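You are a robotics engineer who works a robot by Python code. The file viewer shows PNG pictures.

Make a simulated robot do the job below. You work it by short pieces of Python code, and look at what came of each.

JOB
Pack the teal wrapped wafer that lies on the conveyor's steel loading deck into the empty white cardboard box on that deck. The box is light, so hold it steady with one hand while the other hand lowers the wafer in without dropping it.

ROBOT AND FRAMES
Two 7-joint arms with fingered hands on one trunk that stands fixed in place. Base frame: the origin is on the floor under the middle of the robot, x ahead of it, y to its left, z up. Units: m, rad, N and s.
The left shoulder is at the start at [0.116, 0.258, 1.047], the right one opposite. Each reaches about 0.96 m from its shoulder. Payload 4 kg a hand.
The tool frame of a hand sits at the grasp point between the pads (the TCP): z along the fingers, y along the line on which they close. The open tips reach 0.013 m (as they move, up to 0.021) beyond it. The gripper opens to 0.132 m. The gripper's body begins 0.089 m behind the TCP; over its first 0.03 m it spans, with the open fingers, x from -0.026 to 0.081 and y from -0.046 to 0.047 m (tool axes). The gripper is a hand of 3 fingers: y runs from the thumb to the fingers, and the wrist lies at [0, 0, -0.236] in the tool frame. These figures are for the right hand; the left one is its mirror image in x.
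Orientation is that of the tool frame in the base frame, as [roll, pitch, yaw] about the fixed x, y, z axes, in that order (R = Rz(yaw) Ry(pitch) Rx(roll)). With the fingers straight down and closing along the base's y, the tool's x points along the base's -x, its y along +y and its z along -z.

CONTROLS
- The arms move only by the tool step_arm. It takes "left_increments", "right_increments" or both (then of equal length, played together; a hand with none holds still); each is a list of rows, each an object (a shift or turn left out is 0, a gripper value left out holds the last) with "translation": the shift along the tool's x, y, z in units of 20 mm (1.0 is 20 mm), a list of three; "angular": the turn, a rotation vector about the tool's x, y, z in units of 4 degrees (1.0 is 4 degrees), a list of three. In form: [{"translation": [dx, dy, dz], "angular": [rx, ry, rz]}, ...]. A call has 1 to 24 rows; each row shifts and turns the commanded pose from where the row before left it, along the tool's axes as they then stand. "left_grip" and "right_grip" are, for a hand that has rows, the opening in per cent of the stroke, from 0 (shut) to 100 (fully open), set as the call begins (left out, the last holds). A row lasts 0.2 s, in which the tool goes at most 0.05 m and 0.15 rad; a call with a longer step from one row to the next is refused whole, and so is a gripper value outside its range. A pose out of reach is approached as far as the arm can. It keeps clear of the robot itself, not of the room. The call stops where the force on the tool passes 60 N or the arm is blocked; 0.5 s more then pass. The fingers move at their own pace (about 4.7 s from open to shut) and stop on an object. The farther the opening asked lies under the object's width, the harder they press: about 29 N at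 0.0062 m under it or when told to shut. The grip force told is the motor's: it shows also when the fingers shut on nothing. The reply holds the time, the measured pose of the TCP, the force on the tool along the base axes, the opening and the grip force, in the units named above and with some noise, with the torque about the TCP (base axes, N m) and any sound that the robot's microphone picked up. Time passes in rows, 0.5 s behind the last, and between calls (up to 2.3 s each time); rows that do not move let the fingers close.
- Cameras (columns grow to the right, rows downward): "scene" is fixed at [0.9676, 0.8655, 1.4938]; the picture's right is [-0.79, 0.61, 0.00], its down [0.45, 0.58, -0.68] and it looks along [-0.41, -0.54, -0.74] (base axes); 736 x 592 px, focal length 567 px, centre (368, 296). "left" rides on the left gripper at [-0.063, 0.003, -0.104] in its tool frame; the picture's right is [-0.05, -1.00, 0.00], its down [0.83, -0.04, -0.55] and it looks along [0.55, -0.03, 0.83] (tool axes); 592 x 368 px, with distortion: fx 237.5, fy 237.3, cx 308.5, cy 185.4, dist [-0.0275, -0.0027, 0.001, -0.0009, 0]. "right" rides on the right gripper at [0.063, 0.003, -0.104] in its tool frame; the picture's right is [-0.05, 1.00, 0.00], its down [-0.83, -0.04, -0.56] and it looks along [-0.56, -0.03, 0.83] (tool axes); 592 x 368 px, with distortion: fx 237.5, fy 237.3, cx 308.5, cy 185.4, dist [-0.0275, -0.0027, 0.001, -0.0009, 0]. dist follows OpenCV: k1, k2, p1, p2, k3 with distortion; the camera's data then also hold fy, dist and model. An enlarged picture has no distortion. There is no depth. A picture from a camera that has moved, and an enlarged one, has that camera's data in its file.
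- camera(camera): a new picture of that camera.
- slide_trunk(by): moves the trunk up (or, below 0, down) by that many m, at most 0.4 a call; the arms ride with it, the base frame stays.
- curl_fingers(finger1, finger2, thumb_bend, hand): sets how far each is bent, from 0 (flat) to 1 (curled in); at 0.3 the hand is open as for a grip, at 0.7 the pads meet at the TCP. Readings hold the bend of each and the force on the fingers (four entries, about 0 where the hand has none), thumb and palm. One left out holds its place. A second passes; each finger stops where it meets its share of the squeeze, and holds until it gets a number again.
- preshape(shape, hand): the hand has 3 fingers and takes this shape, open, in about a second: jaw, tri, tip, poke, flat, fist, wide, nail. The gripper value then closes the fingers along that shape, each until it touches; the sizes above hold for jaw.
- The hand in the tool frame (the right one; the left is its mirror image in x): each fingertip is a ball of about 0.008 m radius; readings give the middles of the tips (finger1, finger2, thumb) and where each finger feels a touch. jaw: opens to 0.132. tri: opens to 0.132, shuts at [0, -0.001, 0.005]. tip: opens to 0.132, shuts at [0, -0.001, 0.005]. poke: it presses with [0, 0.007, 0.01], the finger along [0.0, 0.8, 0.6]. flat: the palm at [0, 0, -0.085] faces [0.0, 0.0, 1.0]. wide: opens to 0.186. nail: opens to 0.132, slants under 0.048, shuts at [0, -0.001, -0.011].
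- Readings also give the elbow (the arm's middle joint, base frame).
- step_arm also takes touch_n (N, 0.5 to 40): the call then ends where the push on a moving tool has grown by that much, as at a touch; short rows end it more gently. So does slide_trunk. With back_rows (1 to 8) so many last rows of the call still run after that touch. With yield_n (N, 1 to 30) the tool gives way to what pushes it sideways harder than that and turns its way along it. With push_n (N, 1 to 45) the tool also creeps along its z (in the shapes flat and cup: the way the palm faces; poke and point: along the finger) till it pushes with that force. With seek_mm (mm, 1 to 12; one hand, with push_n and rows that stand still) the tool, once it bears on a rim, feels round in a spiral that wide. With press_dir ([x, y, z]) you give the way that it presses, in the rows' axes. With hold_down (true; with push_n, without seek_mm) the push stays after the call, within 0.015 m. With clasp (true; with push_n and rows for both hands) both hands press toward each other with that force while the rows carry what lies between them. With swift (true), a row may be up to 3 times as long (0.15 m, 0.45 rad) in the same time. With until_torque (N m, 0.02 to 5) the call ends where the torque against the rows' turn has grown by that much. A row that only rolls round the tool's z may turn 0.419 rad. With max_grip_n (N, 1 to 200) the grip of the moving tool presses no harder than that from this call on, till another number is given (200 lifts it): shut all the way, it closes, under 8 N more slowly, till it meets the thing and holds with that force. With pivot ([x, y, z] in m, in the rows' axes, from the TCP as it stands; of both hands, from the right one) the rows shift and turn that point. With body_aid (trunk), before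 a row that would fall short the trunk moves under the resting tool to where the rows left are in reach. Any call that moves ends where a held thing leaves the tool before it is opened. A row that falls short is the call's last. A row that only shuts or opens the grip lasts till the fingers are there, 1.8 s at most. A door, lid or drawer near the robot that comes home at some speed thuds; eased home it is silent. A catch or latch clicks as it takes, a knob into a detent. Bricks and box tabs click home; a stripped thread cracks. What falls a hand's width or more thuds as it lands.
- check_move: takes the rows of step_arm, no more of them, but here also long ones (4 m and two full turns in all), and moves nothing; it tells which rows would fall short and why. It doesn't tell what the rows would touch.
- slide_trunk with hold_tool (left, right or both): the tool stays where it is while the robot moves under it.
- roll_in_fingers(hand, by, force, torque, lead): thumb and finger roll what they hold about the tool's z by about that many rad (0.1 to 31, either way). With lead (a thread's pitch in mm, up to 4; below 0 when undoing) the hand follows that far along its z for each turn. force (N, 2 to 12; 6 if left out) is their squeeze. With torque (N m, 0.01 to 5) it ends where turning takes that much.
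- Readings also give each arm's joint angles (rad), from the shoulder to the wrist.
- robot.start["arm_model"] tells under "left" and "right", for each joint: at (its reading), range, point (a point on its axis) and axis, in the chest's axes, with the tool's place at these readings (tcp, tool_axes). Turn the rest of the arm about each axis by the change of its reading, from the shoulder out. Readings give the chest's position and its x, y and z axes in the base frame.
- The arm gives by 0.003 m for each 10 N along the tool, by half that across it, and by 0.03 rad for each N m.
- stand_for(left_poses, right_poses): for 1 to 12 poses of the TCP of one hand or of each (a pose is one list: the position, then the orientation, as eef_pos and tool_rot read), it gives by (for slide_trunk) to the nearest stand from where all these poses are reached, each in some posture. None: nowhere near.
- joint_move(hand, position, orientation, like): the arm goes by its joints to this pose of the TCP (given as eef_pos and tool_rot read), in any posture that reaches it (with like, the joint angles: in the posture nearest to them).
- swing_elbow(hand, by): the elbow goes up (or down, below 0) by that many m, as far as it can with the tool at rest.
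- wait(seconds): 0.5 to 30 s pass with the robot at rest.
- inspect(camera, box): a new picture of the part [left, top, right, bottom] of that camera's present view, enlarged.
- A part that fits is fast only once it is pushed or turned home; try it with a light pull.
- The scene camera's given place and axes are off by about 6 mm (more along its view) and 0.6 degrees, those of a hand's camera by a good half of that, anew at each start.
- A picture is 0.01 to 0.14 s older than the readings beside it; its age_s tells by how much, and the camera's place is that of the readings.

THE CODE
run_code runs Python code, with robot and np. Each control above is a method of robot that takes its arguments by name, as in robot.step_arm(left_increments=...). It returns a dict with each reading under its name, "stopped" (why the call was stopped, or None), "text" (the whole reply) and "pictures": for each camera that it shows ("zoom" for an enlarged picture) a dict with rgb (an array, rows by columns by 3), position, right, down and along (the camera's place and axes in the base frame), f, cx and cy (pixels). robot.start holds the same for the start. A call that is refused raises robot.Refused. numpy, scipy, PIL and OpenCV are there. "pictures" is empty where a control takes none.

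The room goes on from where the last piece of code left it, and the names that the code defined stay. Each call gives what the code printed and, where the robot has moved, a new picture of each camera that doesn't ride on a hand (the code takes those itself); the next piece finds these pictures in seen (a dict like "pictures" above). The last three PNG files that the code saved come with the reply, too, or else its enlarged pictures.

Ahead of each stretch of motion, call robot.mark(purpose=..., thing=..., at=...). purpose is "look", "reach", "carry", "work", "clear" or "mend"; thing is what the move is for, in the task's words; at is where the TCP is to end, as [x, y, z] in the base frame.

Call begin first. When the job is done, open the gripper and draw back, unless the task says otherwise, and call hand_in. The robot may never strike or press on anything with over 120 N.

Request:
begin()

```text
The code runs in /workdir/runs/start0.
time: 0.0
left_eef_pos: [0.5602, 0.2595, 0.9889]
left_tool_rot: [3.141, -0.001, -3.14]
left_ft_force: [-0.1, 0.1, -0.2]
left_ft_torque: [-0.01, -0.02, -0.05]
left_finger_gap: 0.1318
left_grip_force: 0.0
left_shape: jaw
left_bend: [0.3, 0.3, 0.3]
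left_finger forces: [0.1, 0.0, 0.0, 0.0, 0.0, 0.0]
left_fingertips: [[-0.0125, 0.0745, 0.005], [0.0124, 0.0745, 0.0046], [0.0002, -0.0752, 0.0033]]
left_joint angles: [1.93, 0.946, -1.145, 1.698, -1.494, 2.012, -0.796]
left_elbow: [0.3401, 0.5173, 1.067]
right_eef_pos: [0.5642, 0.0321, 1.0647]
right_tool_rot: [-3.14, -0.002, -3.141]
right_ft_force: [0.3, 0.7, -0.4]
right_ft_torque: [0.0, 0.0, 0.02]
right_finger_gap: 0.132
right_grip_force: 0.1
right_shape: jaw
right_bend: [0.3, 0.3, 0.3]
right_finger forces: [0.0, 0.0, 0.0, 0.0, 0.0, 0.0]
right_fingertips: [[0.0117, 0.0742, 0.0049], [-0.0125, 0.074, 0.0044], [-0.0004, -0.0753, 0.0041]]
right_joint angles: [2.135, 0.195, -1.155, 1.599, 1.836, -2.012, -0.059]
right_elbow: [0.4438, -0.2972, 1.141]
trunk travel left (down, up): [-0.102, 0.359]
chest position: [0.0852, 0.0014, 1.0578]
chest axes: [[0.9448, -0.0005, -0.3277], [0.0, 1.0, -0.0014], [0.3277, 0.0013, 0.9448]]
at 0 s; pictures: scene
```

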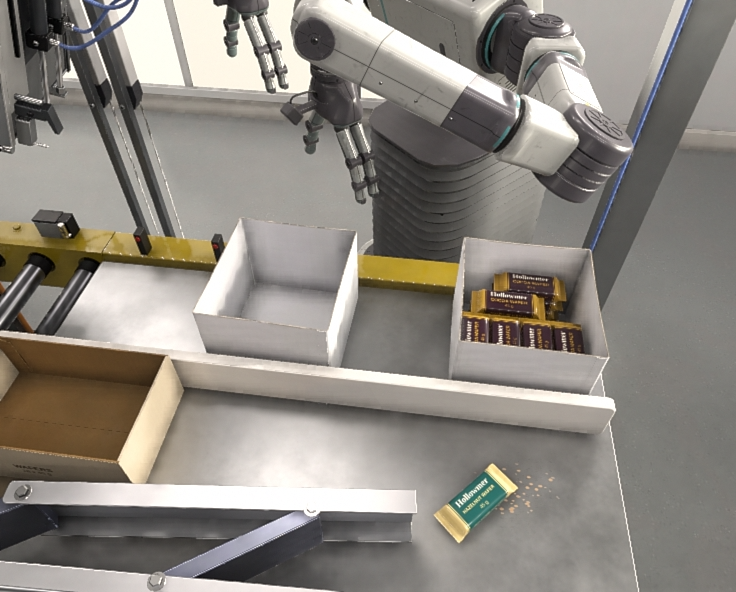

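```python
from PIL import Image
import numpy as np
print(robot.start.keys())
print(robot.start['arm_model'])
P={}
for c in ['scene','left','right']:
    r=robot.camera(camera=c)
    p=r['pictures'][c]; P[c]=p
    print({k:v for k,v in p.items() if k!='rgb'})
    im=Image.fromarray(p['rgb']); im.resize((im.width*2,im.height*2),Image.LANCZOS).save(c+'0.png')
```

```text
dict_keys(['stopped', 'text', 'time', 'left_eef_pos', 'left_tool_rot', 'left_ft_force', 'left_ft_torque', 'left_finger_gap', 'left_grip_force', 'left_shape', 'left_bend', 'left_finger forces', 'left_fingertips', 'left_joint angles', 'left_elbow', 'right_eef_pos', 'right_tool_rot', 'right_ft_force', 'right_ft_torque', 'right_finger_gap', 'right_grip_force', 'right_shape', 'right_bend', 'right_finger forces', 'right_fingertips', 'right_joint angles', 'right_elbow', 'trunk travel left (down, up)', 'chest position', 'chest axes', 'pictures', 'arm_model'])
{'left': {'at': [1.93086, 0.94527, -1.14511, 1.69751, -1.4933, 2.01271, -0.79657], 'range': [[-1.15192, 2.96706], [-0.40143, 2.56563], [-2.56563, 2.56563], [0.03491, 2.51327], [-2.86234, 2.86234], [-2.00713, 2.00713], [-3.00197, 3.00197]], 'point': [[0.0335, 0.1832, -0.0003], [0.0335, 0.2567, -0.0002], [0.0891, 0.3393, 0.0212], [0.2361, 0.5152, 0.0918], [0.3112, 0.4632, 0.1745], [0.3869, 0.2565, 0.3156], [0.4052, 0.2566, 0.2637]], 'axis': [[0.0004, -1.0, -0.0013], [-0.3579, -0.0014, 0.9338], [-0.5463, -0.8107, -0.2106], [0.6387, -0.2406, -0.7309], [-0.4685, 0.632, -0.6173], [0.6581, 0.7158, 0.2335], [-0.3324, -0.002, 0.9431]], 'slides': [False, False, False, False, False, False, False], 'tcp': [0.4655, 0.257, 0.0927], 'tool_axes': [[-0.9431, -0.0012, -0.3324], [-0.0017, 1.0, 0.0015], [0.3324, 0.002, -0.9431]]}, 'right': {'at': [2.13541, 0.19618, -1.15593, 1.59907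, 1.83644, -2.01167, -0.05986], 'range': [[-1.15192, 2.96706], [-0.40143, 2.56563], [-2.56563, 2.56563], [0.03491, 2.51327], [-2.86234, 2.86234], [-2.00713, 2.00713], [-3.00197, 3.00197]], 'point': [[0.0337, -0.1861, -0.0008], [0.0337, -0.2596, -0.0009], [0.1178, -0.2795, 0.0531], [0.312, -0.2976, 0.1927], [0.327, -0.1955, 0.26], [0.3652, 0.0291, 0.3883], [0.3835, 0.0292, 0.3365]], 'axis': [[0.0004, -1.0, -0.0013], [0.5401, 0.0013, -0.8416], [0.8256, -0.1952, 0.5294], [-0.5602, -0.3965, 0.7273], [-0.0913, 0.9022, 0.4215], [0.9415, -0.0597, 0.3317], [0.3324, 0.0013, -0.9431]], 'slides': [False, False, False, False, False, False, False], 'tcp': [0.4438, 0.0294, 0.1654], 'tool_axes': [[-0.9431, -0.0002, -0.3324], [-0.0006, 1.0, 0.0011], [0.3324, 0.0013, -0.9431]]}}
{'position': array([0.9676, 0.8655, 1.4938]), 'right': array([-0.7931,  0.6091,  0.    ]), 'down': array([ 0.4488,  0.5844, -0.6761]), 'along': array([-0.4118, -0.5362, -0.7368]), 'f': 566.6, 'cx': 368.0, 'cy': 296.0, 'age_s': 0.044}
{'position': array([0.6233, 0.2634, 1.0919]), 'right': array([ 5.250e-02, -9.986e-01,  4.000e-04]), 'down': array([-0.8301, -0.0434,  0.5559]), 'along': array([-0.5551, -0.0295, -0.8313]), 'f': 237.5, 'cx': 308.5, 'cy': 185.4, 'fy': 237.3, 'dist': array([-0.0275, -0.0027,  0.001 , -0.0009,  0.    ]), 'model': 'radial', 'age_s': 0.031}
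{'position': array([0.5019, 0.0357, 1.1685]), 'right': array([ 5.240e-02,  9.987e-01, -6.000e-04]), 'down': array([ 0.832 , -0.0432,  0.5532]), 'along': array([ 0.5524, -0.0295, -0.8331]), 'f': 237.5, 'cx': 308.5, 'cy': 185.4, 'fy': 237.3, 'dist': array([-0.0275, -0.0027,  0.001 , -0.0009,  0.    ]), 'model': 'radial', 'age_s': 0.05}
at 0 s; pictures: scene0.png, left0.png, right0.png
```

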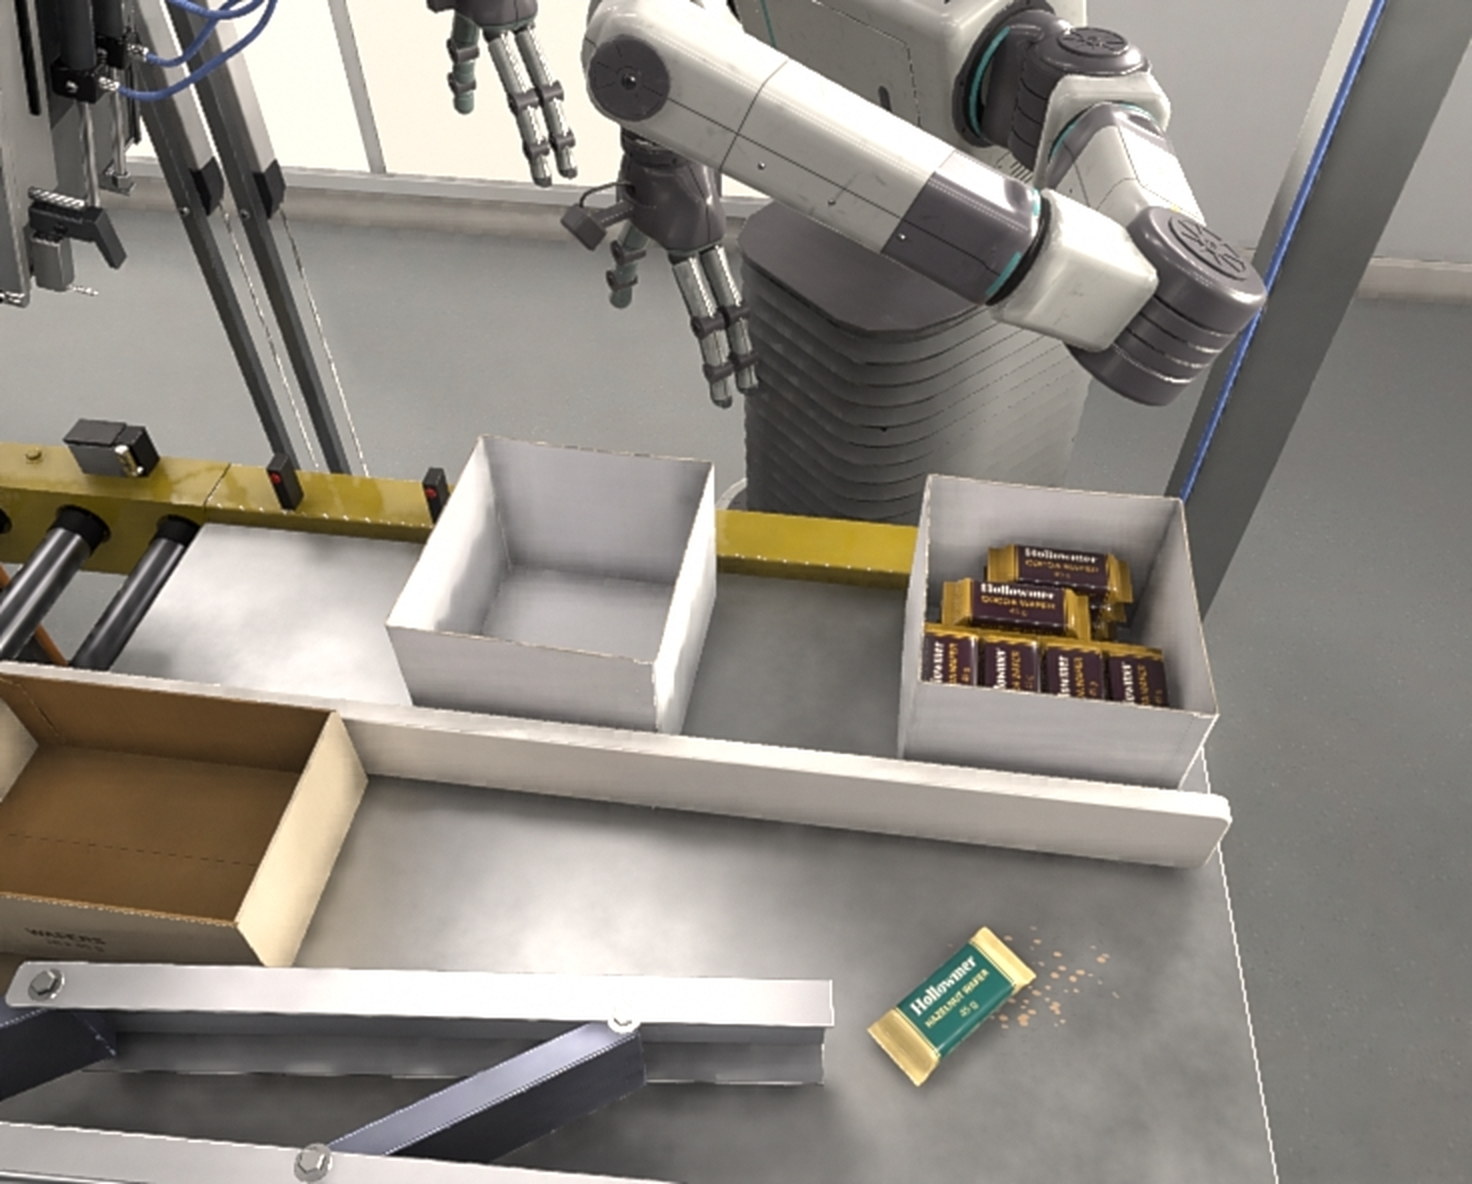

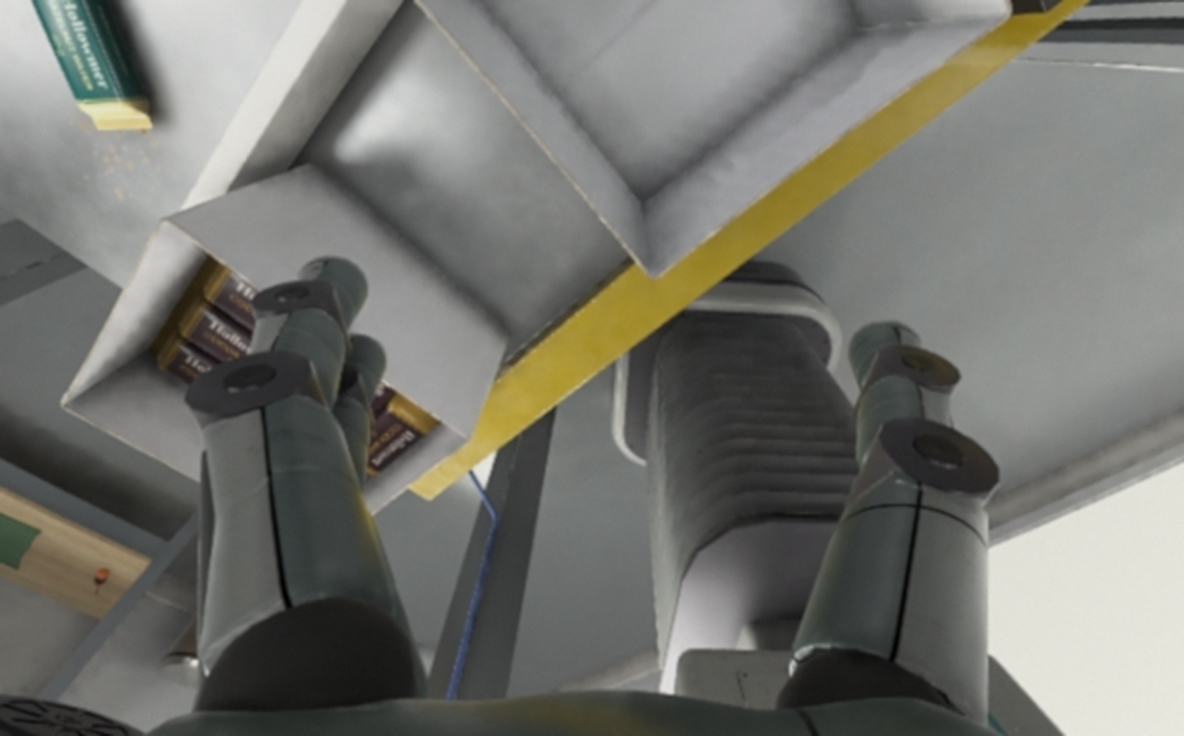

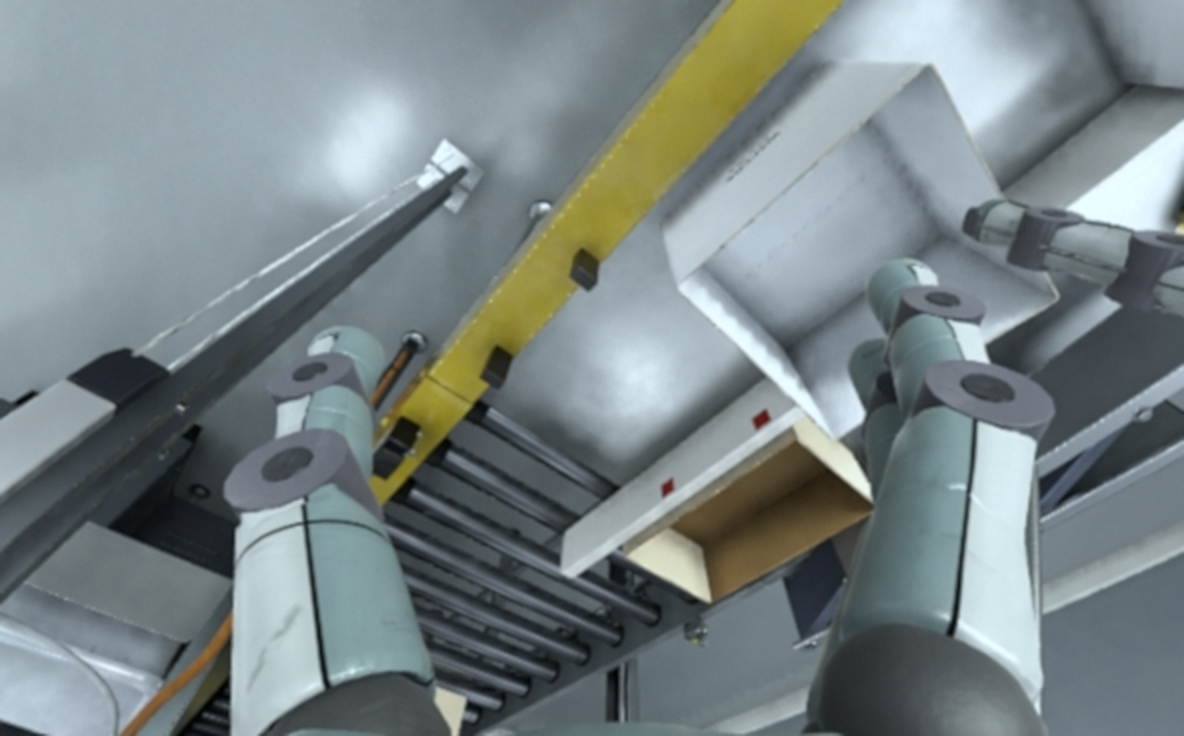

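```python
import cv2
from scipy.spatial.transform import Rotation as Rot
def ray(p,u,v):
    fy=p.get('fy',p['f'])
    if 'dist' in p and p['dist'] is not None:
        K=np.array([[p['f'],0,p['cx']],[0,fy,p['cy']],[0,0,1]])
        x,y=cv2.undistortPoints(np.array([[[u,v]]],float),K,np.array(p['dist'],float))[0,0]
    else: x,y=(u-p['cx'])/p['f'],(v-p['cy'])/fy
    d=np.array(p['along'])+x*np.array(p['right'])+y*np.array(p['down'])
    return np.array(p['position']),d/np.linalg.norm(d)
def onz(p,u,v,z):
    o,d=ray(p,u,v); return o+d*(z-o[2])/d[2]
def tri(*obs):
    A=np.zeros((3,3));b=np.zeros(3);R=[ray(*o) for o in obs]
    for o,d in R:
        M=np.eye(3)-np.outer(d,d);A+=M;b+=M@o
    x=np.linalg.solve(A,b)
    return x.round(4),[round(float(np.linalg.norm(np.cross(x-o,d))),4) for o,d in R]
def proj(p,X):
    q=np.array(X)-p['position'];z=q@p['along'];x=q@p['right']/z;y=q@p['down']/z
    if p.get('dist') is not None:
        k1,k2,p1,p2,k3=p['dist'];r2=x*x+y*y;s=1+k1*r2+k2*r2**2+k3*r2**3
        x,y=x*s+2*p1*x*y+p2*(r2+2*x*x),y*s+p1*(r2+2*y*y)+2*p2*x*y
    return np.array([p['cx']+p['f']*x,p['cy']+p.get('fy',p['f'])*y])
def zoom(c,box,name):
    p=robot.inspect(camera=c,box=box)['pictures']['zoom']
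    Image.fromarray(p['rgb']).save(name+'.png'); print(name,p['rgb'].shape,{k:v for k,v in p.items() if k!='rgb'})
    return p
S,L,R_=P['scene'],P['left'],P['right']
print('box near-left top',tri((S,712/2,462/2),(L,655/2,277/2),(R_,930/2,64/2)))
print('box near-right top',tri((S,483/2,435/2),(L,1010/2,15/2),(R_,679/2,287/2)))
print('box far-left top',tri((S,654/2,662/2),(R_,1058/2,298/2)))
print('box far-right top',tri((S,388/2,626/2),(R_,835/2,438/2)))
print('full box top',tri((S,918/2,682/2),(L,163/2,221/2)),tri((S,1217/2,715/2),(L,62/2,404/2)),tri((S,931/2,476/2),(L,470/2,439/2)))
print('wafer',tri((S,985/2,928/2),(L,152/2,127/2)),tri((S,1036/2,975/2),(L,96/2,130/2)))
print('box bottom',tri((S,512/2,567/2),(L,858/2,27/2)), tri((R_,869/2,122/2),(L,643/2,205/2)))
Zw=zoom('scene',[420,445,560,557],'zw')
Zb=zoom('scene',[170,200,390,377],'zb')
```

```text
box near-left top (array([0.5108, 0.2339, 0.8181]), [0.0008, 0.0001, 0.0008])
box near-right top (array([0.6557, 0.0767, 0.8192]), [0.001, 0.0017, 0.0007])
box far-left top (array([0.6824, 0.3924, 0.8162]), [0.001, 0.001])
box far-right top (array([0.8282, 0.2345, 0.8157]), [0.0012, 0.0012])
full box top (array([0.5328, 0.5283, 0.8139]), [0.0015, 0.0015]) (array([0.3808, 0.6854, 0.8116]), [0.0018, 0.0018]) (array([0.3642, 0.3655, 0.8129]), [0.0019, 0.0019])
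wafer (array([0.5595, 0.6592, 0.6496]), [0.0001, 0.0001]) (array([0.5569, 0.7106, 0.6509]), [0.0002, 0.0002])
box bottom (array([0.6559, 0.077 , 0.6439]), [0.0003, 0.0003]) (array([0.545 , 0.2362, 0.7559]), [0.0083, 0.0083])
zw (592, 736, 3) {'position': array([0.9676, 0.8655, 1.4938]), 'right': array([-0.7931,  0.6091,  0.    ]), 'down': array([ 0.4488,  0.5844, -0.6761]), 'along': array([-0.4118, -0.5362, -0.7368]), 'f': 2978.7, 'cx': -273.4, 'cy': -781.7, 'age_s': 0.044}
zb (592, 736, 3) {'position': array([0.9676, 0.8655, 1.4938]), 'right': array([-0.7931,  0.6091,  0.    ]), 'down': array([ 0.4488,  0.5844, -0.6761]), 'along': array([-0.4118, -0.5362, -0.7368]), 'f': 1895.1, 'cx': 662.3, 'cy': 321.1, 'age_s': 0.044}
at 0 s; pictures: zw.png, zb.png
```

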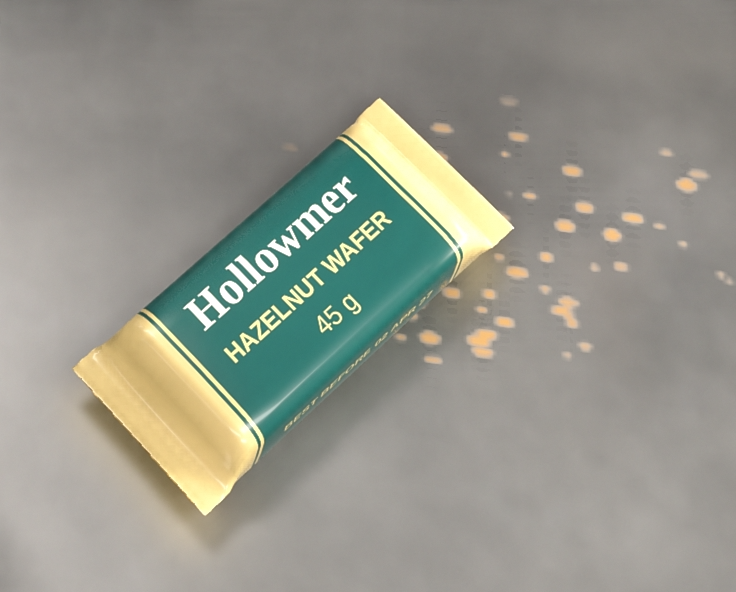

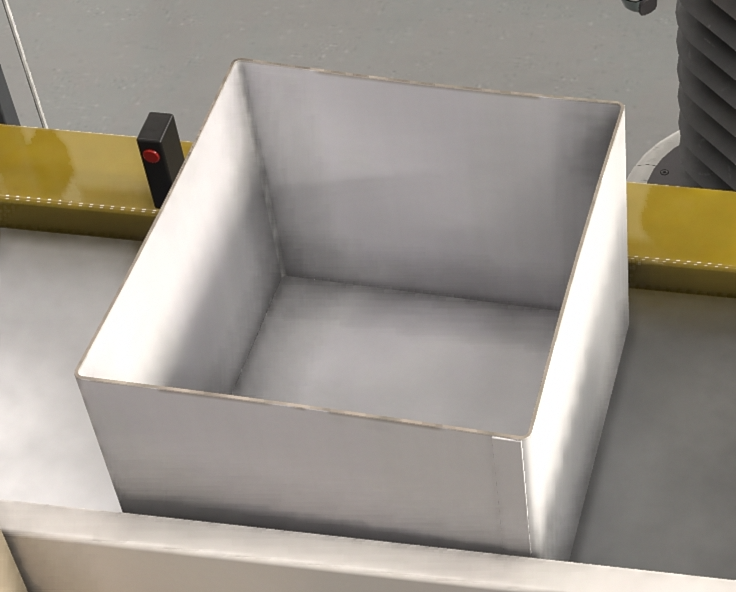

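```python
for uv in [(380,98),(514,229),(206,515),(74,369)]: print(onz(Zw,*uv,0.650).round(4))
for uv in [(236,60),(624,104),(528,438),(77,376)]: print(onz(Zb,*uv,0.817).round(4))
Zl=zoom('left',[0,0,160,100],'zl')
Zr=zoom('right',[320,10,560,240],'zr')
Zr2=zoom('right',[470,130,592,290],'zr2')
```

```text
[0.5592 0.6583 0.65  ]
[0.5579 0.711  0.65  ]
[0.686  0.7151 0.65  ]
[0.6878 0.6631 0.65  ]
[0.6572 0.0729 0.817 ]
[0.5086 0.2338 0.817 ]
[0.6825 0.3932 0.817 ]
[0.8299 0.2325 0.817 ]
zl (373, 592, 3) {'position': array([0.6233, 0.2634, 1.0919]), 'right': array([ 5.250e-02, -9.986e-01,  4.000e-04]), 'down': array([-0.8301, -0.0434,  0.5559]), 'along': array([-0.5551, -0.0295, -0.8313]), 'f': 737.2, 'cx': 1059.6, 'cy': 641.9, 'age_s': 0.031}
zr (373, 592, 3) {'position': array([0.5019, 0.0357, 1.1685]), 'right': array([ 5.240e-02,  9.987e-01, -6.000e-04]), 'down': array([ 0.832 , -0.0432,  0.5532]), 'along': array([ 0.5524, -0.0295, -0.8331]), 'f': 361.6, 'cx': 81.7, 'cy': 286.8, 'age_s': 0.05}
zr2 (373, 592, 3) {'position': array([0.5019, 0.0357, 1.1685]), 'right': array([ 5.240e-02,  9.987e-01, -6.000e-04]), 'down': array([ 0.832 , -0.0432,  0.5532]), 'along': array([ 0.5524, -0.0295, -0.8331]), 'f': 521.0, 'cx': -163.1, 'cy': 129.6, 'age_s': 0.05}
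at 0 s; pictures: zl.png, zr.png, zr2.png
```

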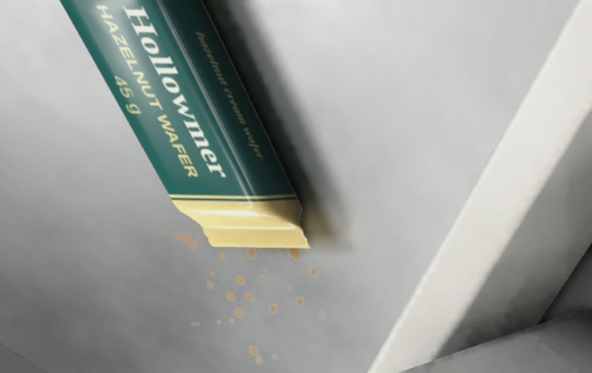

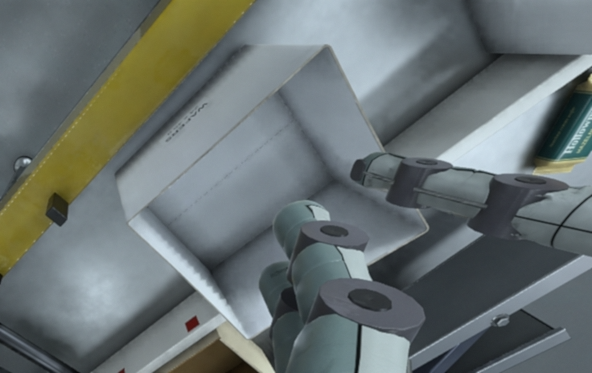

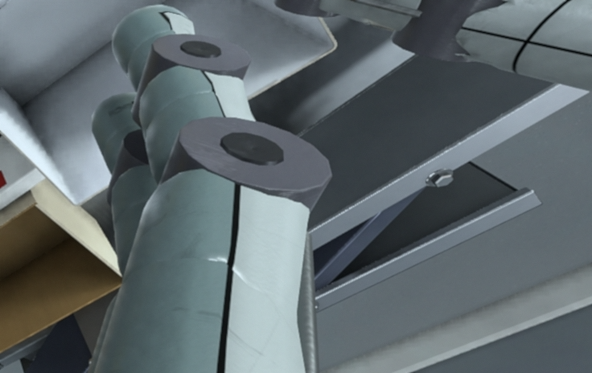

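```python
print('rail end',tri((S,833/2,981/2),(Zr2,556,85)),tri((S,833/2,1025/2),(Zr2,590,91)))
print('bolt',tri((S,622/2,1020/2),(Zr2,439,178)))
print('rail foot', onz(S,824/2,1083/2,0.64), onz(S,824/2,1040/2,0.64))
print('wafer corners',tri((Zw,380,98),(Zl,310,248)),tri((Zw,514,229),(Zl,211,246)), tri((Zw,74,369),(Zr,535,170)))
print('H top-left',tri((Zw,184,302),(Zl,146,9)),'r end',tri((Zw,358,197),(Zl,212,177)), 'R',tri((Zw,392,222),(Zl,186,178)))
print('crumbs',tri((Zw,686,185),(Zl,256,351)),tri((Zw,481,340),(Zl,187,239)),tri((Zw,517,136),(Zl,314,271)))
print('divider top',[onz(S,1228/2,800/2,z).round(3) for z in (0.68,0.7,0.72)], 'foot',onz(S,1205/2,866/2,0.64).round(3),onz(S,368/2,777/2,0.64).round(3))
def Rz_tool(yaw): # tool y at base angle 90deg+yaw
    return Rot.from_euler('z',yaw).as_matrix()@np.diag([-1.,1,-1])
def rpy(M): return list(Rot.from_matrix(M).as_euler('xyz'))
print(robot.stand_for(left_poses=[[0.623,0.687,0.655]+rpy(Rz_tool(0.035)),[0.65,0.26,0.66]+rpy(Rz_tool(0))]))
```

```text
rail end (array([0.7386, 0.6495, 0.7748]), [0.0136, 0.0136]) (array([0.751 , 0.6751, 0.7764]), [0.0061, 0.0061])
bolt (array([0.8486, 0.5946, 0.7777]), [0.002, 0.002])
rail foot [0.73632849 0.67008299 0.64      ] [0.71593838 0.64623371 0.64      ]
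wafer corners (array([0.559 , 0.6583, 0.65  ]), [0.0002, 0.0002]) (array([0.5571, 0.7109, 0.6492]), [0.0003, 0.0003]) (array([0.684 , 0.6649, 0.6509]), [0.0043, 0.0043])
H top-left (array([0.654 , 0.6712, 0.663 ]), [0.0005, 0.0005]) r end (array([0.5911, 0.6792, 0.6621]), [0.0013, 0.0013]) R (array([0.5898, 0.6908, 0.6637]), [0.001, 0.001])
crumbs (array([0.4996, 0.7306, 0.6357]), [0.0001, 0.0001]) (array([0.57  , 0.7276, 0.6361]), [0.0129, 0.0129]) (array([0.5353, 0.6859, 0.6299]), [0.0093, 0.0093])
divider top [array([0.331, 0.71 , 0.68 ]), array([0.346, 0.714, 0.7  ]), array([0.362, 0.718, 0.72 ])] foot [0.369 0.73  0.64 ] [0.886 0.222 0.64 ]
{'stopped': None, 'text': 'by: -0.1', 'by': -0.1, 'pictures': {}}
at 0 s; pictures: scene
```

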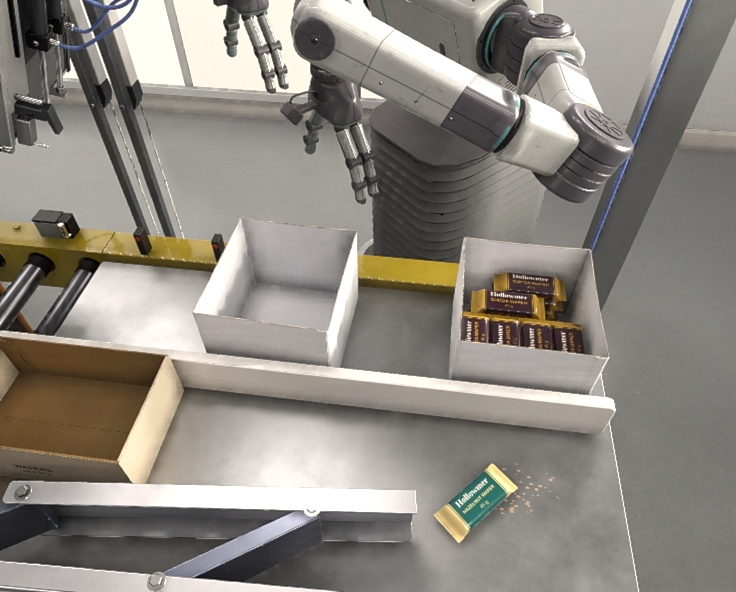

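```python
st=dict(robot.start)
def pose(h,s=None):
    s=s or st
    return np.array(s[h+'_eef_pos']),Rot.from_euler('xyz',s[h+'_tool_rot']).as_matrix()
def rows_from(p,R,poses):
    out=[]
    for q,Q in poses:
        out.append({'translation':[float(a) for a in R.T@(np.array(q)-p)/0.02],'angular':[float(a) for a in Rot.from_matrix(R.T@Q).as_rotvec()/np.radians(4)]})
        p,R=np.array(q),Q
    return out
print([onz(S,833/2,981/2,0.777).round(3),onz(S,833/2,1025/2,0.777).round(3)])
A=np.array([0.510,0.234]);B=np.array([0.6565,0.075]);C=np.array([0.829,0.2335]);D=np.array([0.6825,0.393])
u=(C-B)/np.linalg.norm(C-B); ang=np.arctan2(u[1],u[0]);print(ang)
Rw=Rz_tool(0.035); W=np.array([0.6227,0.687,0.655])
pl,Rl=pose('left');pr,Rr=pose('right')
def tiltY(R,a): return R@Rot.from_euler('y',a).as_matrix()
for t in (0,0.15,0.3):
    Q=tiltY(Rw,-t); print(t,Q[:,2])
    print(robot.stand_for(left_poses=[list(W)+rpy(Q)])['text'],robot.stand_for(left_poses=[[0.66,0.245,0.66]+rpy(Q)])['text'])
    print(robot.check_move(left_increments=rows_from(pl,Rl,[([0.61,0.6,0.92],Q),(W+[0,0,0.12],Q),(W,Q),(W+[0,0,0.22],Q),([0.66,0.245,0.88],Q),([0.66,0.245,0.66],Q)]))['text'])
G=np.r_[B+0.07*u,0.795]
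for t in (0,0.35,0.5):
    Q=tiltY(Rz_tool(ang),-t); print(t,Q[:,2])
    print(robot.stand_for(right_poses=[list(G)+rpy(Q)])['text'])
    print(robot.check_move(right_increments=rows_from(pr,Rr,[(G-0.08*Q[:,2],Q),(G,Q)]))['text'])
```

```text
[array([0.727, 0.656, 0.777]), array([0.746, 0.678, 0.777])]
0.7431272858140563
0 [ 0.  0. -1.]
by: -0.1 by: 0.0
every row is in reach
left fingertips at the last pose, as now bent (base frame): [[0.669, 0.318, 0.656], [0.645, 0.318, 0.656], [0.662, 0.169, 0.658]]
0.15 [ 0.14934661  0.00522927 -0.98877108]
by: -0.1 by: 0.0
every row is in reach
left fingertips at the last pose, as now bent (base frame): [[0.67, 0.318, 0.658], [0.646, 0.318, 0.655], [0.663, 0.169, 0.658]]
0.3 [ 0.29533922  0.0103411  -0.95533649]
by: -0.1 by: 0.0
every row is in reach
left fingertips at the last pose, as now bent (base frame): [[0.67, 0.318, 0.66], [0.647, 0.318, 0.653], [0.663, 0.169, 0.658]]
0 [ 0.  0. -1.]
by: -0.1
every row is in reach
right fingertips at the last pose, as now bent (base frame): [[0.649, 0.168, 0.792], [0.666, 0.184, 0.792], [0.758, 0.066, 0.793]]
0.35 [ 0.25249495  0.2320026  -0.93937271]
by: -0.1
every row is in reach
right fingertips at the last pose, as now bent (base frame): [[0.65, 0.17, 0.788], [0.667, 0.185, 0.797], [0.759, 0.067, 0.793]]
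0.5 [ 0.353028    0.32437645 -0.87758256]
by: -0.1
every row is in reach
right fingertips at the last pose, as now bent (base frame): [[0.651, 0.171, 0.787], [0.667, 0.185, 0.799], [0.76, 0.068, 0.794]]
at 0 s; pictures: scene
```

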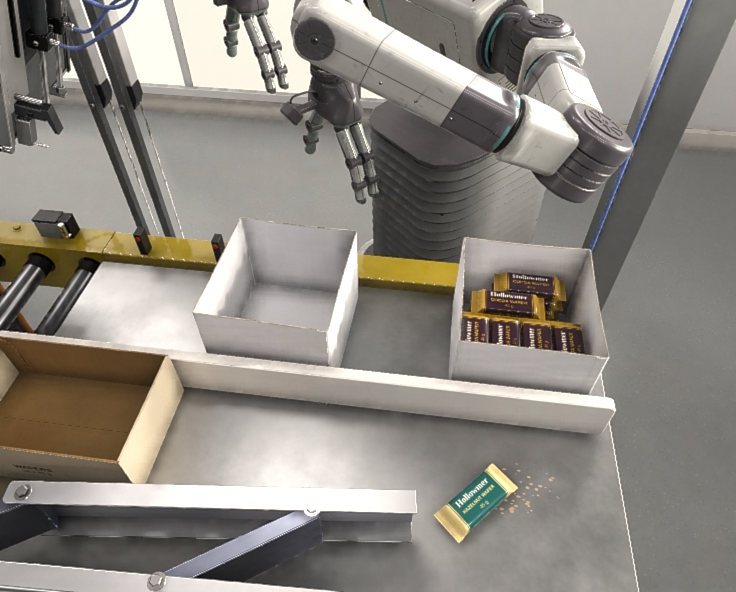

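```python
def vert(o1,o2):
    a,d=ray(*o1);b,e=ray(*o2)
    t=np.linalg.solve(np.c_[d[:2],-e[:2]],(b-a)[:2]);return (a+t[0]*d).round(3),(b+t[1]*e).round(3)
print('left post',vert((S,1350/2,150/2),(L,490/2,600/2)),vert((S,1230/2,500/2),(L,520/2,450/2)))
print('right post',vert((S,230/2,300/2),(R_,300/2,310/2)),vert((S,280/2,300/2),(R_,150/2,430/2)))
print(robot.check_move(left_increments=rows_from(pl,Rl,[(W+[0,0,0.12],Rw),(W,Rw),(W-[0,0,0.02],Rw),(W+[0.02,0.02,-0.02],Rw),(W+[0.04,0.04,-0.02],Rw),(W+[0.06,0.06,-0.02],Rw)])))
for uv in [(120,260),(90,290),(125,190)]:
    print([onz(S,uv[0]/2,uv[1]/2,z).round(2) for z in (0.85,0.95,1.05)])
```

```text
left post (array([-0.076,  0.42 ,  1.008]), array([-0.076,  0.42 ,  0.689])) (array([-0.104,  0.436,  0.574]), array([-0.104,  0.436,  0.329]))
right post (array([ 0.743, -0.377,  0.765]), array([ 0.743, -0.377,  0.635])) (array([ 0.704, -0.313,  0.782]), array([ 0.704, -0.313,  0.914]))
{'stopped': None, 'text': 'left hand would fall short: row 5, 6 (row 5: joint 4 at its end (1 is at the shoulder); short by 0.024 m and 0.0 rad; the last pose is in reach with the trunk moved by -0.1 m; with body_aid the robot looks for a place from which the rows are in reach)\nleft fingertips at the last pose, as now bent (base frame): [[0.692, 0.82, 0.631], [0.668, 0.82, 0.631], [0.685, 0.671, 0.632]]', 'left hand would fall short': 'row 5, 6 (row 5: joint 4 at its end (1 is at the shoulder); short by 0.024 m and 0.0 rad; the last pose is in reach with the trunk moved by -0.1 m; with body_aid the robot looks for a place from which the rows are in reach)', 'left fingertips at the last pose, as now bent (base frame)': [[0.692, 0.82, 0.631], [0.668, 0.82, 0.631], [0.685, 0.671, 0.632]], 'pictures': {}}
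[array([ 0.83, -0.38,  0.85]), array([ 0.85, -0.18,  0.95]), array([0.88, 0.01, 1.05])]
[array([ 0.88, -0.34,  0.85]), array([ 0.89, -0.15,  0.95]), array([0.9 , 0.04, 1.05])]
[array([ 0.78, -0.52,  0.85]), array([ 0.81, -0.31,  0.95]), array([ 0.84, -0.09,  1.05])]
at 0 s; pictures: scene
```

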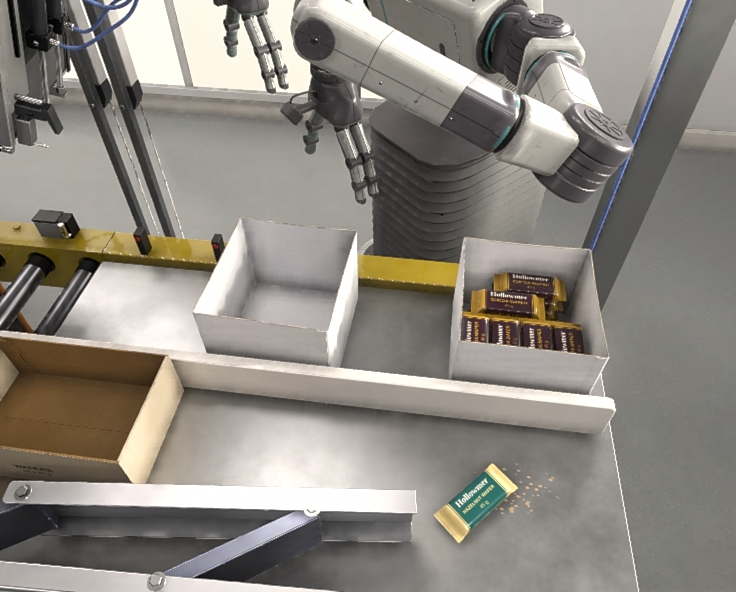

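```python
from scipy.spatial.transform import Slerp
from math import comb
def bez(pts,R0,R1,n,ramp=0.25):
    pts=np.array(pts,float);k=len(pts)-1;t=np.linspace(0,1,400)
    c=sum(comb(k,i)*((1-t)**(k-i)*t**i)[:,None]*pts[i] for i in range(k+1))
    s=np.r_[0,np.cumsum(np.linalg.norm(np.diff(c,axis=0),axis=1))];s/=s[-1]
    m=(np.arange(n)+0.5)/n;v=np.minimum(1,np.minimum(m,1-m)/ramp+0.1);f=np.clip(np.cumsum(v)/v.sum(),0,1)
    sl=Slerp([0,1],Rot.from_matrix([R0,R1]))
    return [(np.array([np.interp(a,s,c[:,j]) for j in range(3)]),sl(a).as_matrix()) for a in f]
def upd(r,show=True):
    st.update({k:v for k,v in r.items() if k!='pictures'})
    if show: print(r['text'])
    return r
def snap(c,name=None):
    p=robot.camera(camera=c)['pictures'][c]
    im=Image.fromarray(p['rgb']); im.resize((im.width*2,im.height*2),Image.LANCZOS).save((name or c)+'.png');return p
QL=tiltY(Rw,-0.15);QR=tiltY(Rz_tool(ang),-0.4)
preL=W-0.10*QL[:,2];preR=G-0.075*QR[:,2]
pathL=bez([pl,[0.58,0.55,0.97],preL-0.2*QL[:,2],preL],Rl,QL,17)
pathR=bez([pr,preR-0.12*QR[:,2],preR],Rr,QR,17)
rl=rows_from(pl,Rl,pathL);rr=rows_from(pr,Rr,pathR)
print(max(np.linalg.norm(r['translation']) for r in rl)*0.02)
ck=robot.check_move(left_increments=rl,right_increments=rr)['text'];print(ck)
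if ck.startswith('every row'):
    robot.mark(purpose='reach',thing='teal wrapped wafer (left hand) and empty white box (right hand)',at=[float(a) for a in W])
    upd(robot.step_arm(left_increments=rl,right_increments=rr,left_grip=64,right_grip=40))
    L1=snap('left');R1=snap('right')
```

```text
0.041039811398650095
every row is in reach
left fingertips at the last pose, as now bent (base frame): [[0.617, 0.76, 0.752], [0.594, 0.759, 0.749], [0.611, 0.611, 0.751]]
right fingertips at the last pose, as now bent (base frame): [[0.629, 0.15, 0.857], [0.645, 0.165, 0.866], [0.738, 0.048, 0.863]]
time: 4.7
left_eef_pos: [0.6066, 0.6857, 0.7555]
left_tool_rot: [-3.141, 0.151, -3.109]
left_ft_force: [0.5, -0.3, 0.8]
left_ft_torque: [0.02, 0.03, 0.02]
left_finger_gap: 0.0835
left_grip_force: 0.1
left_shape: jaw
left_bend: [0.44, 0.44, 0.45]
left_finger forces: [0.0, 0.0, 0.0, 0.0, 0.1, 0.0]
left_fingertips: [[-0.0114, 0.0501, 0.0061], [0.0115, 0.0497, 0.0065], [0.0001, -0.0512, 0.0041]]
left_joint angles: [1.655, 1.388, -1.429, 1.042, -1.513, 1.316, -1.895]
left_elbow: [0.2051, 0.585, 1.0306]
right_eef_pos: [0.6862, 0.1022, 0.8673]
right_tool_rot: [3.14, 0.404, -2.407]
right_ft_force: [0.3, -0.9, 0.7]
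right_ft_torque: [-0.03, 0.0, 0.0]
right_finger_gap: 0.0519
right_grip_force: 0.1
right_shape: jaw
right_bend: [0.54, 0.54, 0.54]
right_finger forces: [0.0, 0.1, 0.0, 0.0, 0.0, 0.0]
right_fingertips: [[0.0116, 0.0343, 0.0047], [-0.012, 0.034, 0.0042], [-0.0002, -0.0364, 0.004]]
right_joint angles: [1.92, 0.251, -1.538, 1.642, 1.34, -1.286, -0.885]
right_elbow: [0.4525, -0.3137, 1.0559]
left joints allow a turn about the tool's z of: [1.047, -4.887]
right joints allow a turn about the tool's z of: [4.538, -2.094]
trunk travel left (down, up): [-0.102, 0.359]
chest position: [0.084, 0.0016, 1.0593]
chest axes: [[0.9455, -0.0008, -0.3257], [0.0, 1.0, -0.0025], [0.3257, 0.0023, 0.9455]]
at 5 s; pictures: scene, left.png, right.png
```

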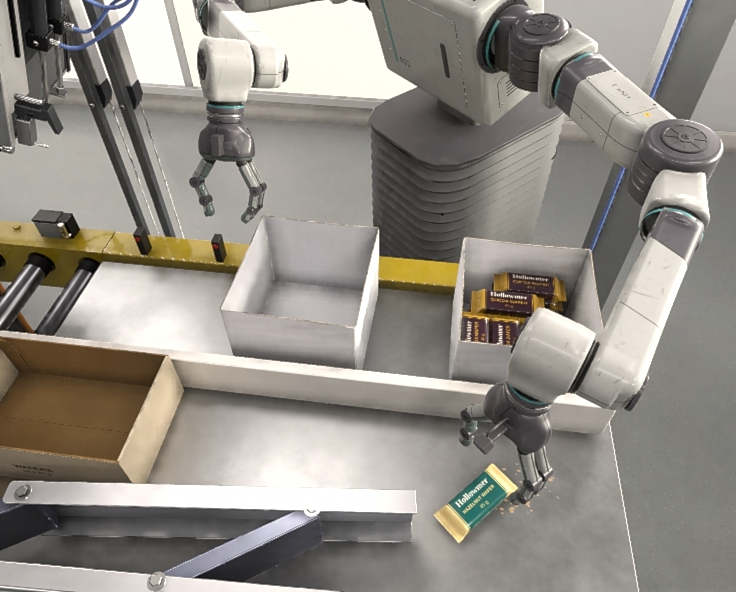

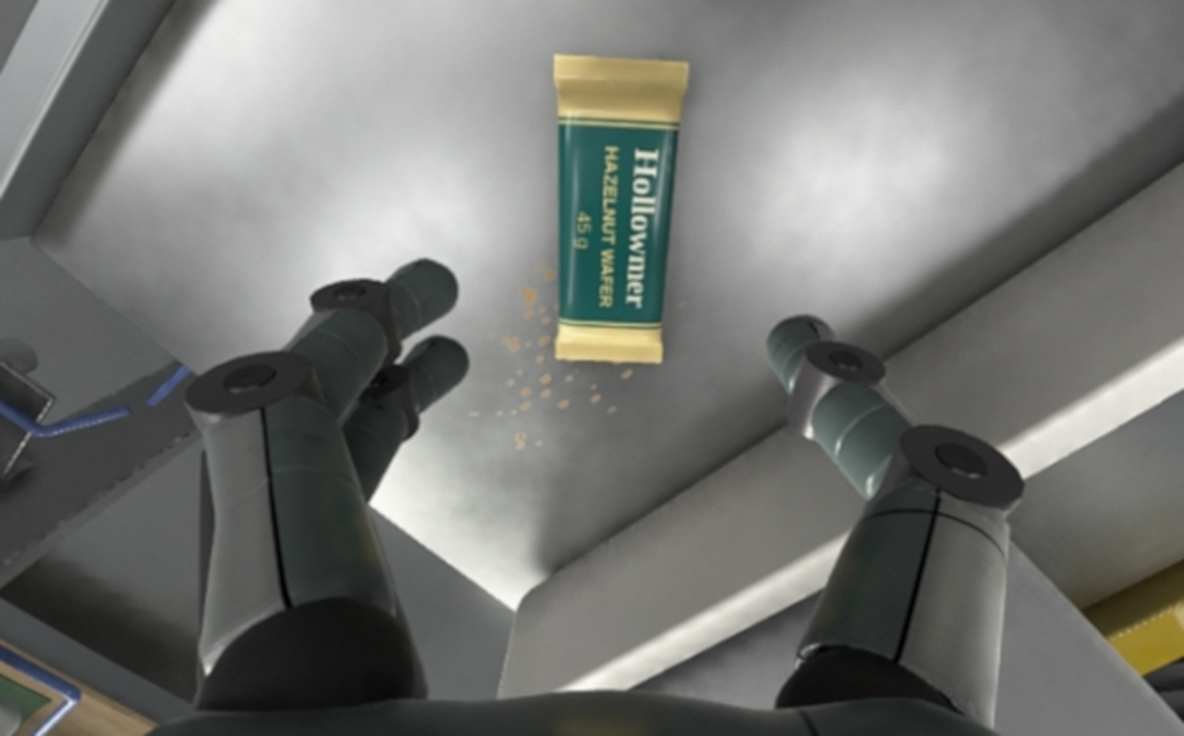

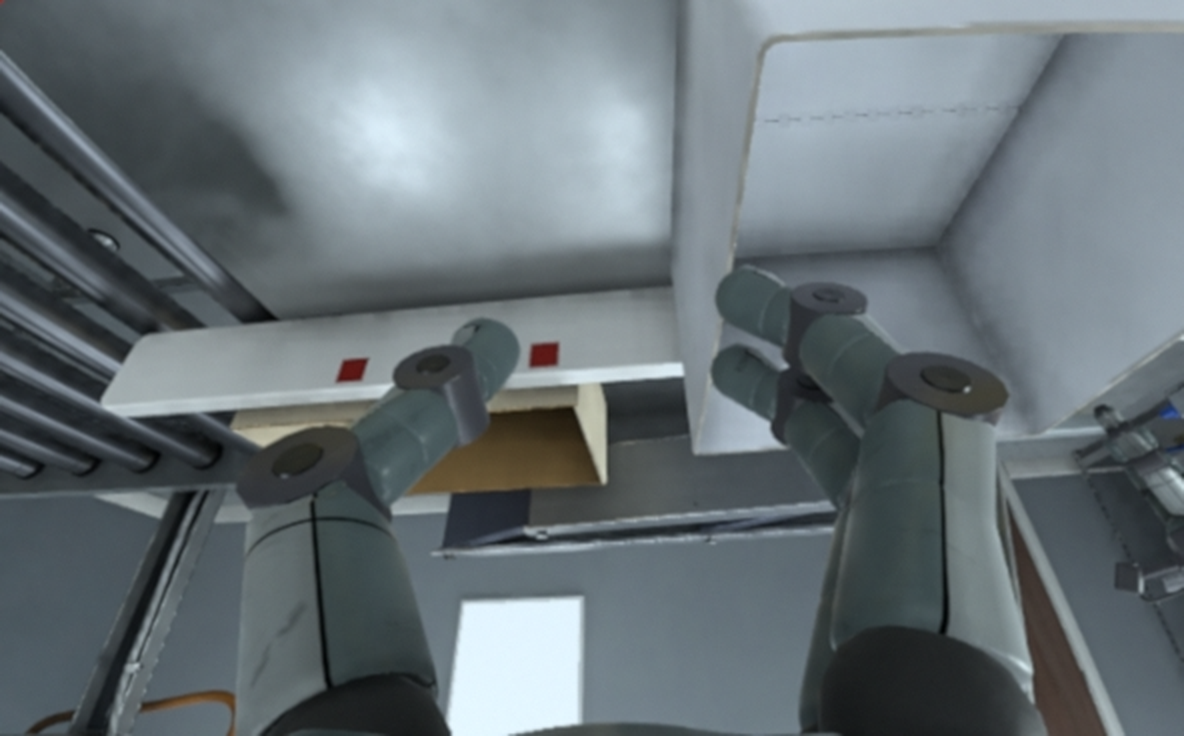

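```python
Zb1=zoom('scene',[180,200,400,377],'zb1')
Zw1=zoom('scene',[420,445,560,557],'zw1')
for a,b in [((380,98),(663,362)),((514,229),(556,359)),((206,515),(554,55)),((74,369),(689,62))]:
    print(tri((Zw,*a),(L1,b[0]/2,b[1]/2)),onz(L1,b[0]/2,b[1]/2,0.65).round(4))
print('crumb',tri((Zw,686,185),(L1,521/2,440/2),(Zl,256,351)),tri((L1,521/2,440/2),(Zl,256,351)),tri((Zw,442,128),(L1,627/2,374/2)))
print('corners',tri((L1,663/2,362/2),(Zl,310,248)),tri((L1,556/2,359/2),(Zl,211,246)))
print('B',onz(R1,765/2,39/2,0.817),'C',onz(R1,695/2,453/2,0.817),'D',onz(R1,1040/2,436/2,0.817))
```

```text
zb1 (592, 736, 3) {'position': array([0.9676, 0.8655, 1.4938]), 'right': array([-0.7931,  0.6091,  0.    ]), 'down': array([ 0.4488,  0.5844, -0.6761]), 'along': array([-0.4118, -0.5362, -0.7368]), 'f': 1895.1, 'cx': 628.9, 'cy': 321.1, 'age_s': 0.05}
zw1 (592, 736, 3) {'position': array([0.9676, 0.8655, 1.4938]), 'right': array([-0.7931,  0.6091,  0.    ]), 'down': array([ 0.4488,  0.5844, -0.6761]), 'along': array([-0.4118, -0.5362, -0.7368]), 'f': 2978.7, 'cx': -273.4, 'cy': -781.7, 'age_s': 0.05}
(array([0.5576, 0.6573, 0.6462]), [0.0002, 0.0002]) [0.5594 0.6578 0.65  ]
(array([0.5577, 0.7112, 0.6509]), [0.0006, 0.0006]) [0.5567 0.7114 0.65  ]
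(array([0.6864, 0.7157, 0.6517]), [0.0004, 0.0004]) [0.6864 0.7163 0.65  ]
(array([0.6884, 0.6636, 0.6517]), [0.0001, 0.0001]) [0.6886 0.6634 0.65  ]
crumb (array([0.4992, 0.7307, 0.6363]), [0.0005, 0.0013, 0.0008]) (array([0.4989, 0.7309, 0.6363]), [0.001, 0.001]) (array([0.5477, 0.6747, 0.6425]), [0.0, 0.0])
corners (array([0.5591, 0.6579, 0.6504]), [0.0004, 0.0004]) (array([0.5566, 0.7114, 0.6492]), [0.0003, 0.0003])
B [0.62433042 0.09565709 0.817     ] C [0.79443361 0.25653181 0.817     ] D [0.64518576 0.41619262 0.817     ]
at 5 s; pictures: zb1.png, zw1.png
```

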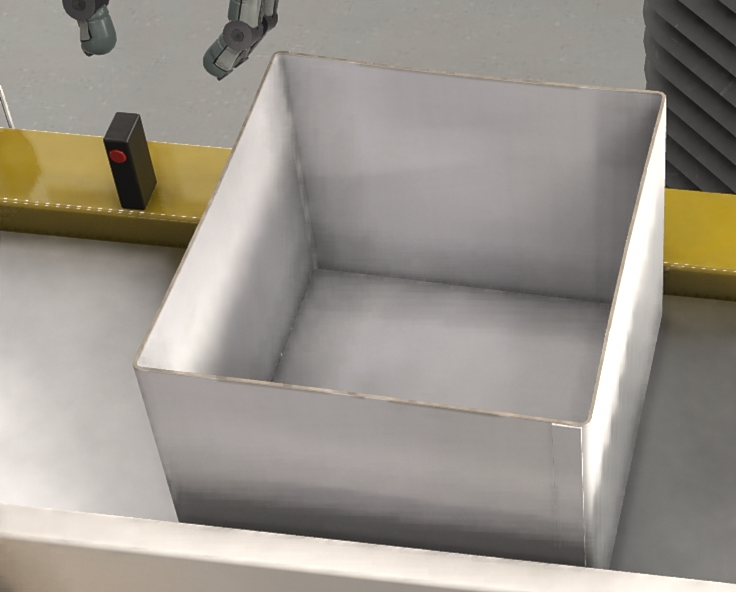

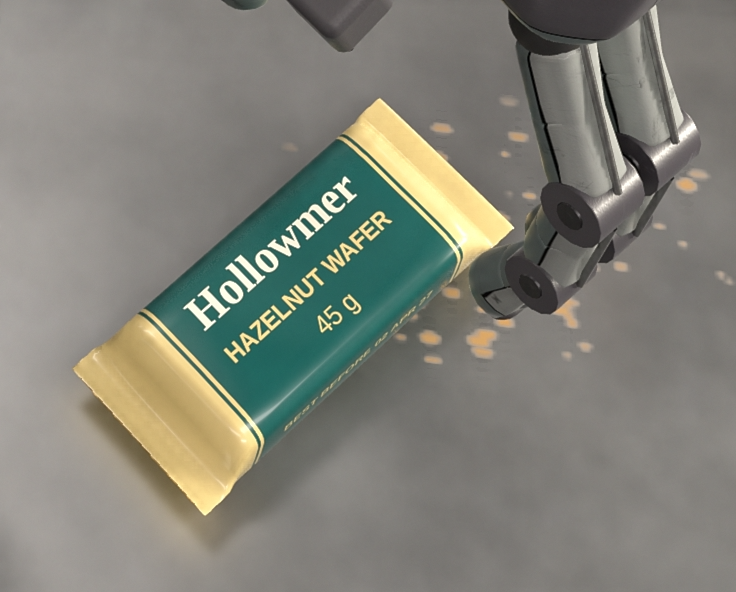

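```python
old=[onz(Zb,*uv,0.817) for uv in [(236,60),(624,104),(528,438),(77,376)]]
new=[onz(Zb1,*uv,0.817) for uv in [(277,52),(665,93),(588,426),(136,367)]]
for o,n in zip(old,new): print(n.round(4),(n-o).round(4))
print(tri((Zb1,277,52),(R1,765/2,39/2)),tri((Zb1,136,367),(R1,695/2,453/2)),tri((Zb1,588,426),(R1,1040/2,436/2)))
for uv in [(757,85),(745,170),(733,250),(703,405)]: print(onz(R1,uv[0]/2,uv[1]/2,0.817).round(4),onz(R1,uv[0]/2,uv[1]/2,0.813).round(4))
print('floor',tri((Zb1,316,268),(Zb1,277,52)) if False else vert((Zb1,316,268),(R1,765/2,39/2)))
o,d=ray(R1,938/2,247/2);print([ (o+d*(z-o[2])/d[2]).round(4) for z in (0.636,0.64,0.644)])
for t in st['right_fingertips']:
    p,R=pose('right');X=p+R@np.array(t);print(X.round(4),proj(R1,X)*2,proj(Zb1,X))
for t in st['left_fingertips']:
    p,R=pose('left');X=p+R@np.array(t);print(X.round(4),proj(L1,X)*2,proj(Zw1,X))
```

```text
[0.6209 0.0921 0.817 ] [-0.0363  0.0191  0.    ]
[0.471  0.2512 0.817 ] [-0.0376  0.0174  0.    ]
[0.6443 0.4136 0.817 ] [-0.0382  0.0204  0.    ]
[0.7927 0.254  0.817 ] [-0.0373  0.0215  0.    ]
(array([0.6232, 0.0948, 0.8196]), [0.001, 0.001]) (array([0.793 , 0.2548, 0.8179]), [0.0, 0.0]) (array([0.6448, 0.4141, 0.8177]), [0.0002, 0.0002])
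[0.6318 0.1026 0.817 ] [0.6325 0.1047 0.813 ]
[0.6484 0.1191 0.817 ] [0.6497 0.1218 0.813 ]
[0.67   0.1402 0.817 ] [0.6719 0.1436 0.813 ]
[0.7488 0.2131 0.817 ] [0.7534 0.2189 0.813 ]
floor (array([0.627, 0.108, 0.661]), array([0.627, 0.108, 0.792]))
[array([0.6452, 0.4297, 0.636 ]), array([0.6448, 0.4244, 0.64  ]), array([0.6443, 0.4192, 0.644 ])]
[0.6566 0.1217 0.8585] [753.86075406 299.21959736] [235.75819796  45.55739148]
[0.6728 0.1359 0.8682] [743.89042789 378.45820656] [218.978301    56.93651381]
[0.7119 0.0764 0.8636] [480.73078903 353.08755283] [98.45024472 35.0065768 ]
[0.6172 0.7362 0.7512] [421.29897977 293.75597396] [506.32107358 272.3732977 ]
[0.5946 0.735  0.7473] [437.44290561 368.44053851] [559.70831716 223.49651541]
[0.6088 0.6345 0.7515] [807.39704369 354.52907959] [250.25498943 -32.49064462]
at 5 s; pictures: none, as the robot has not moved
```

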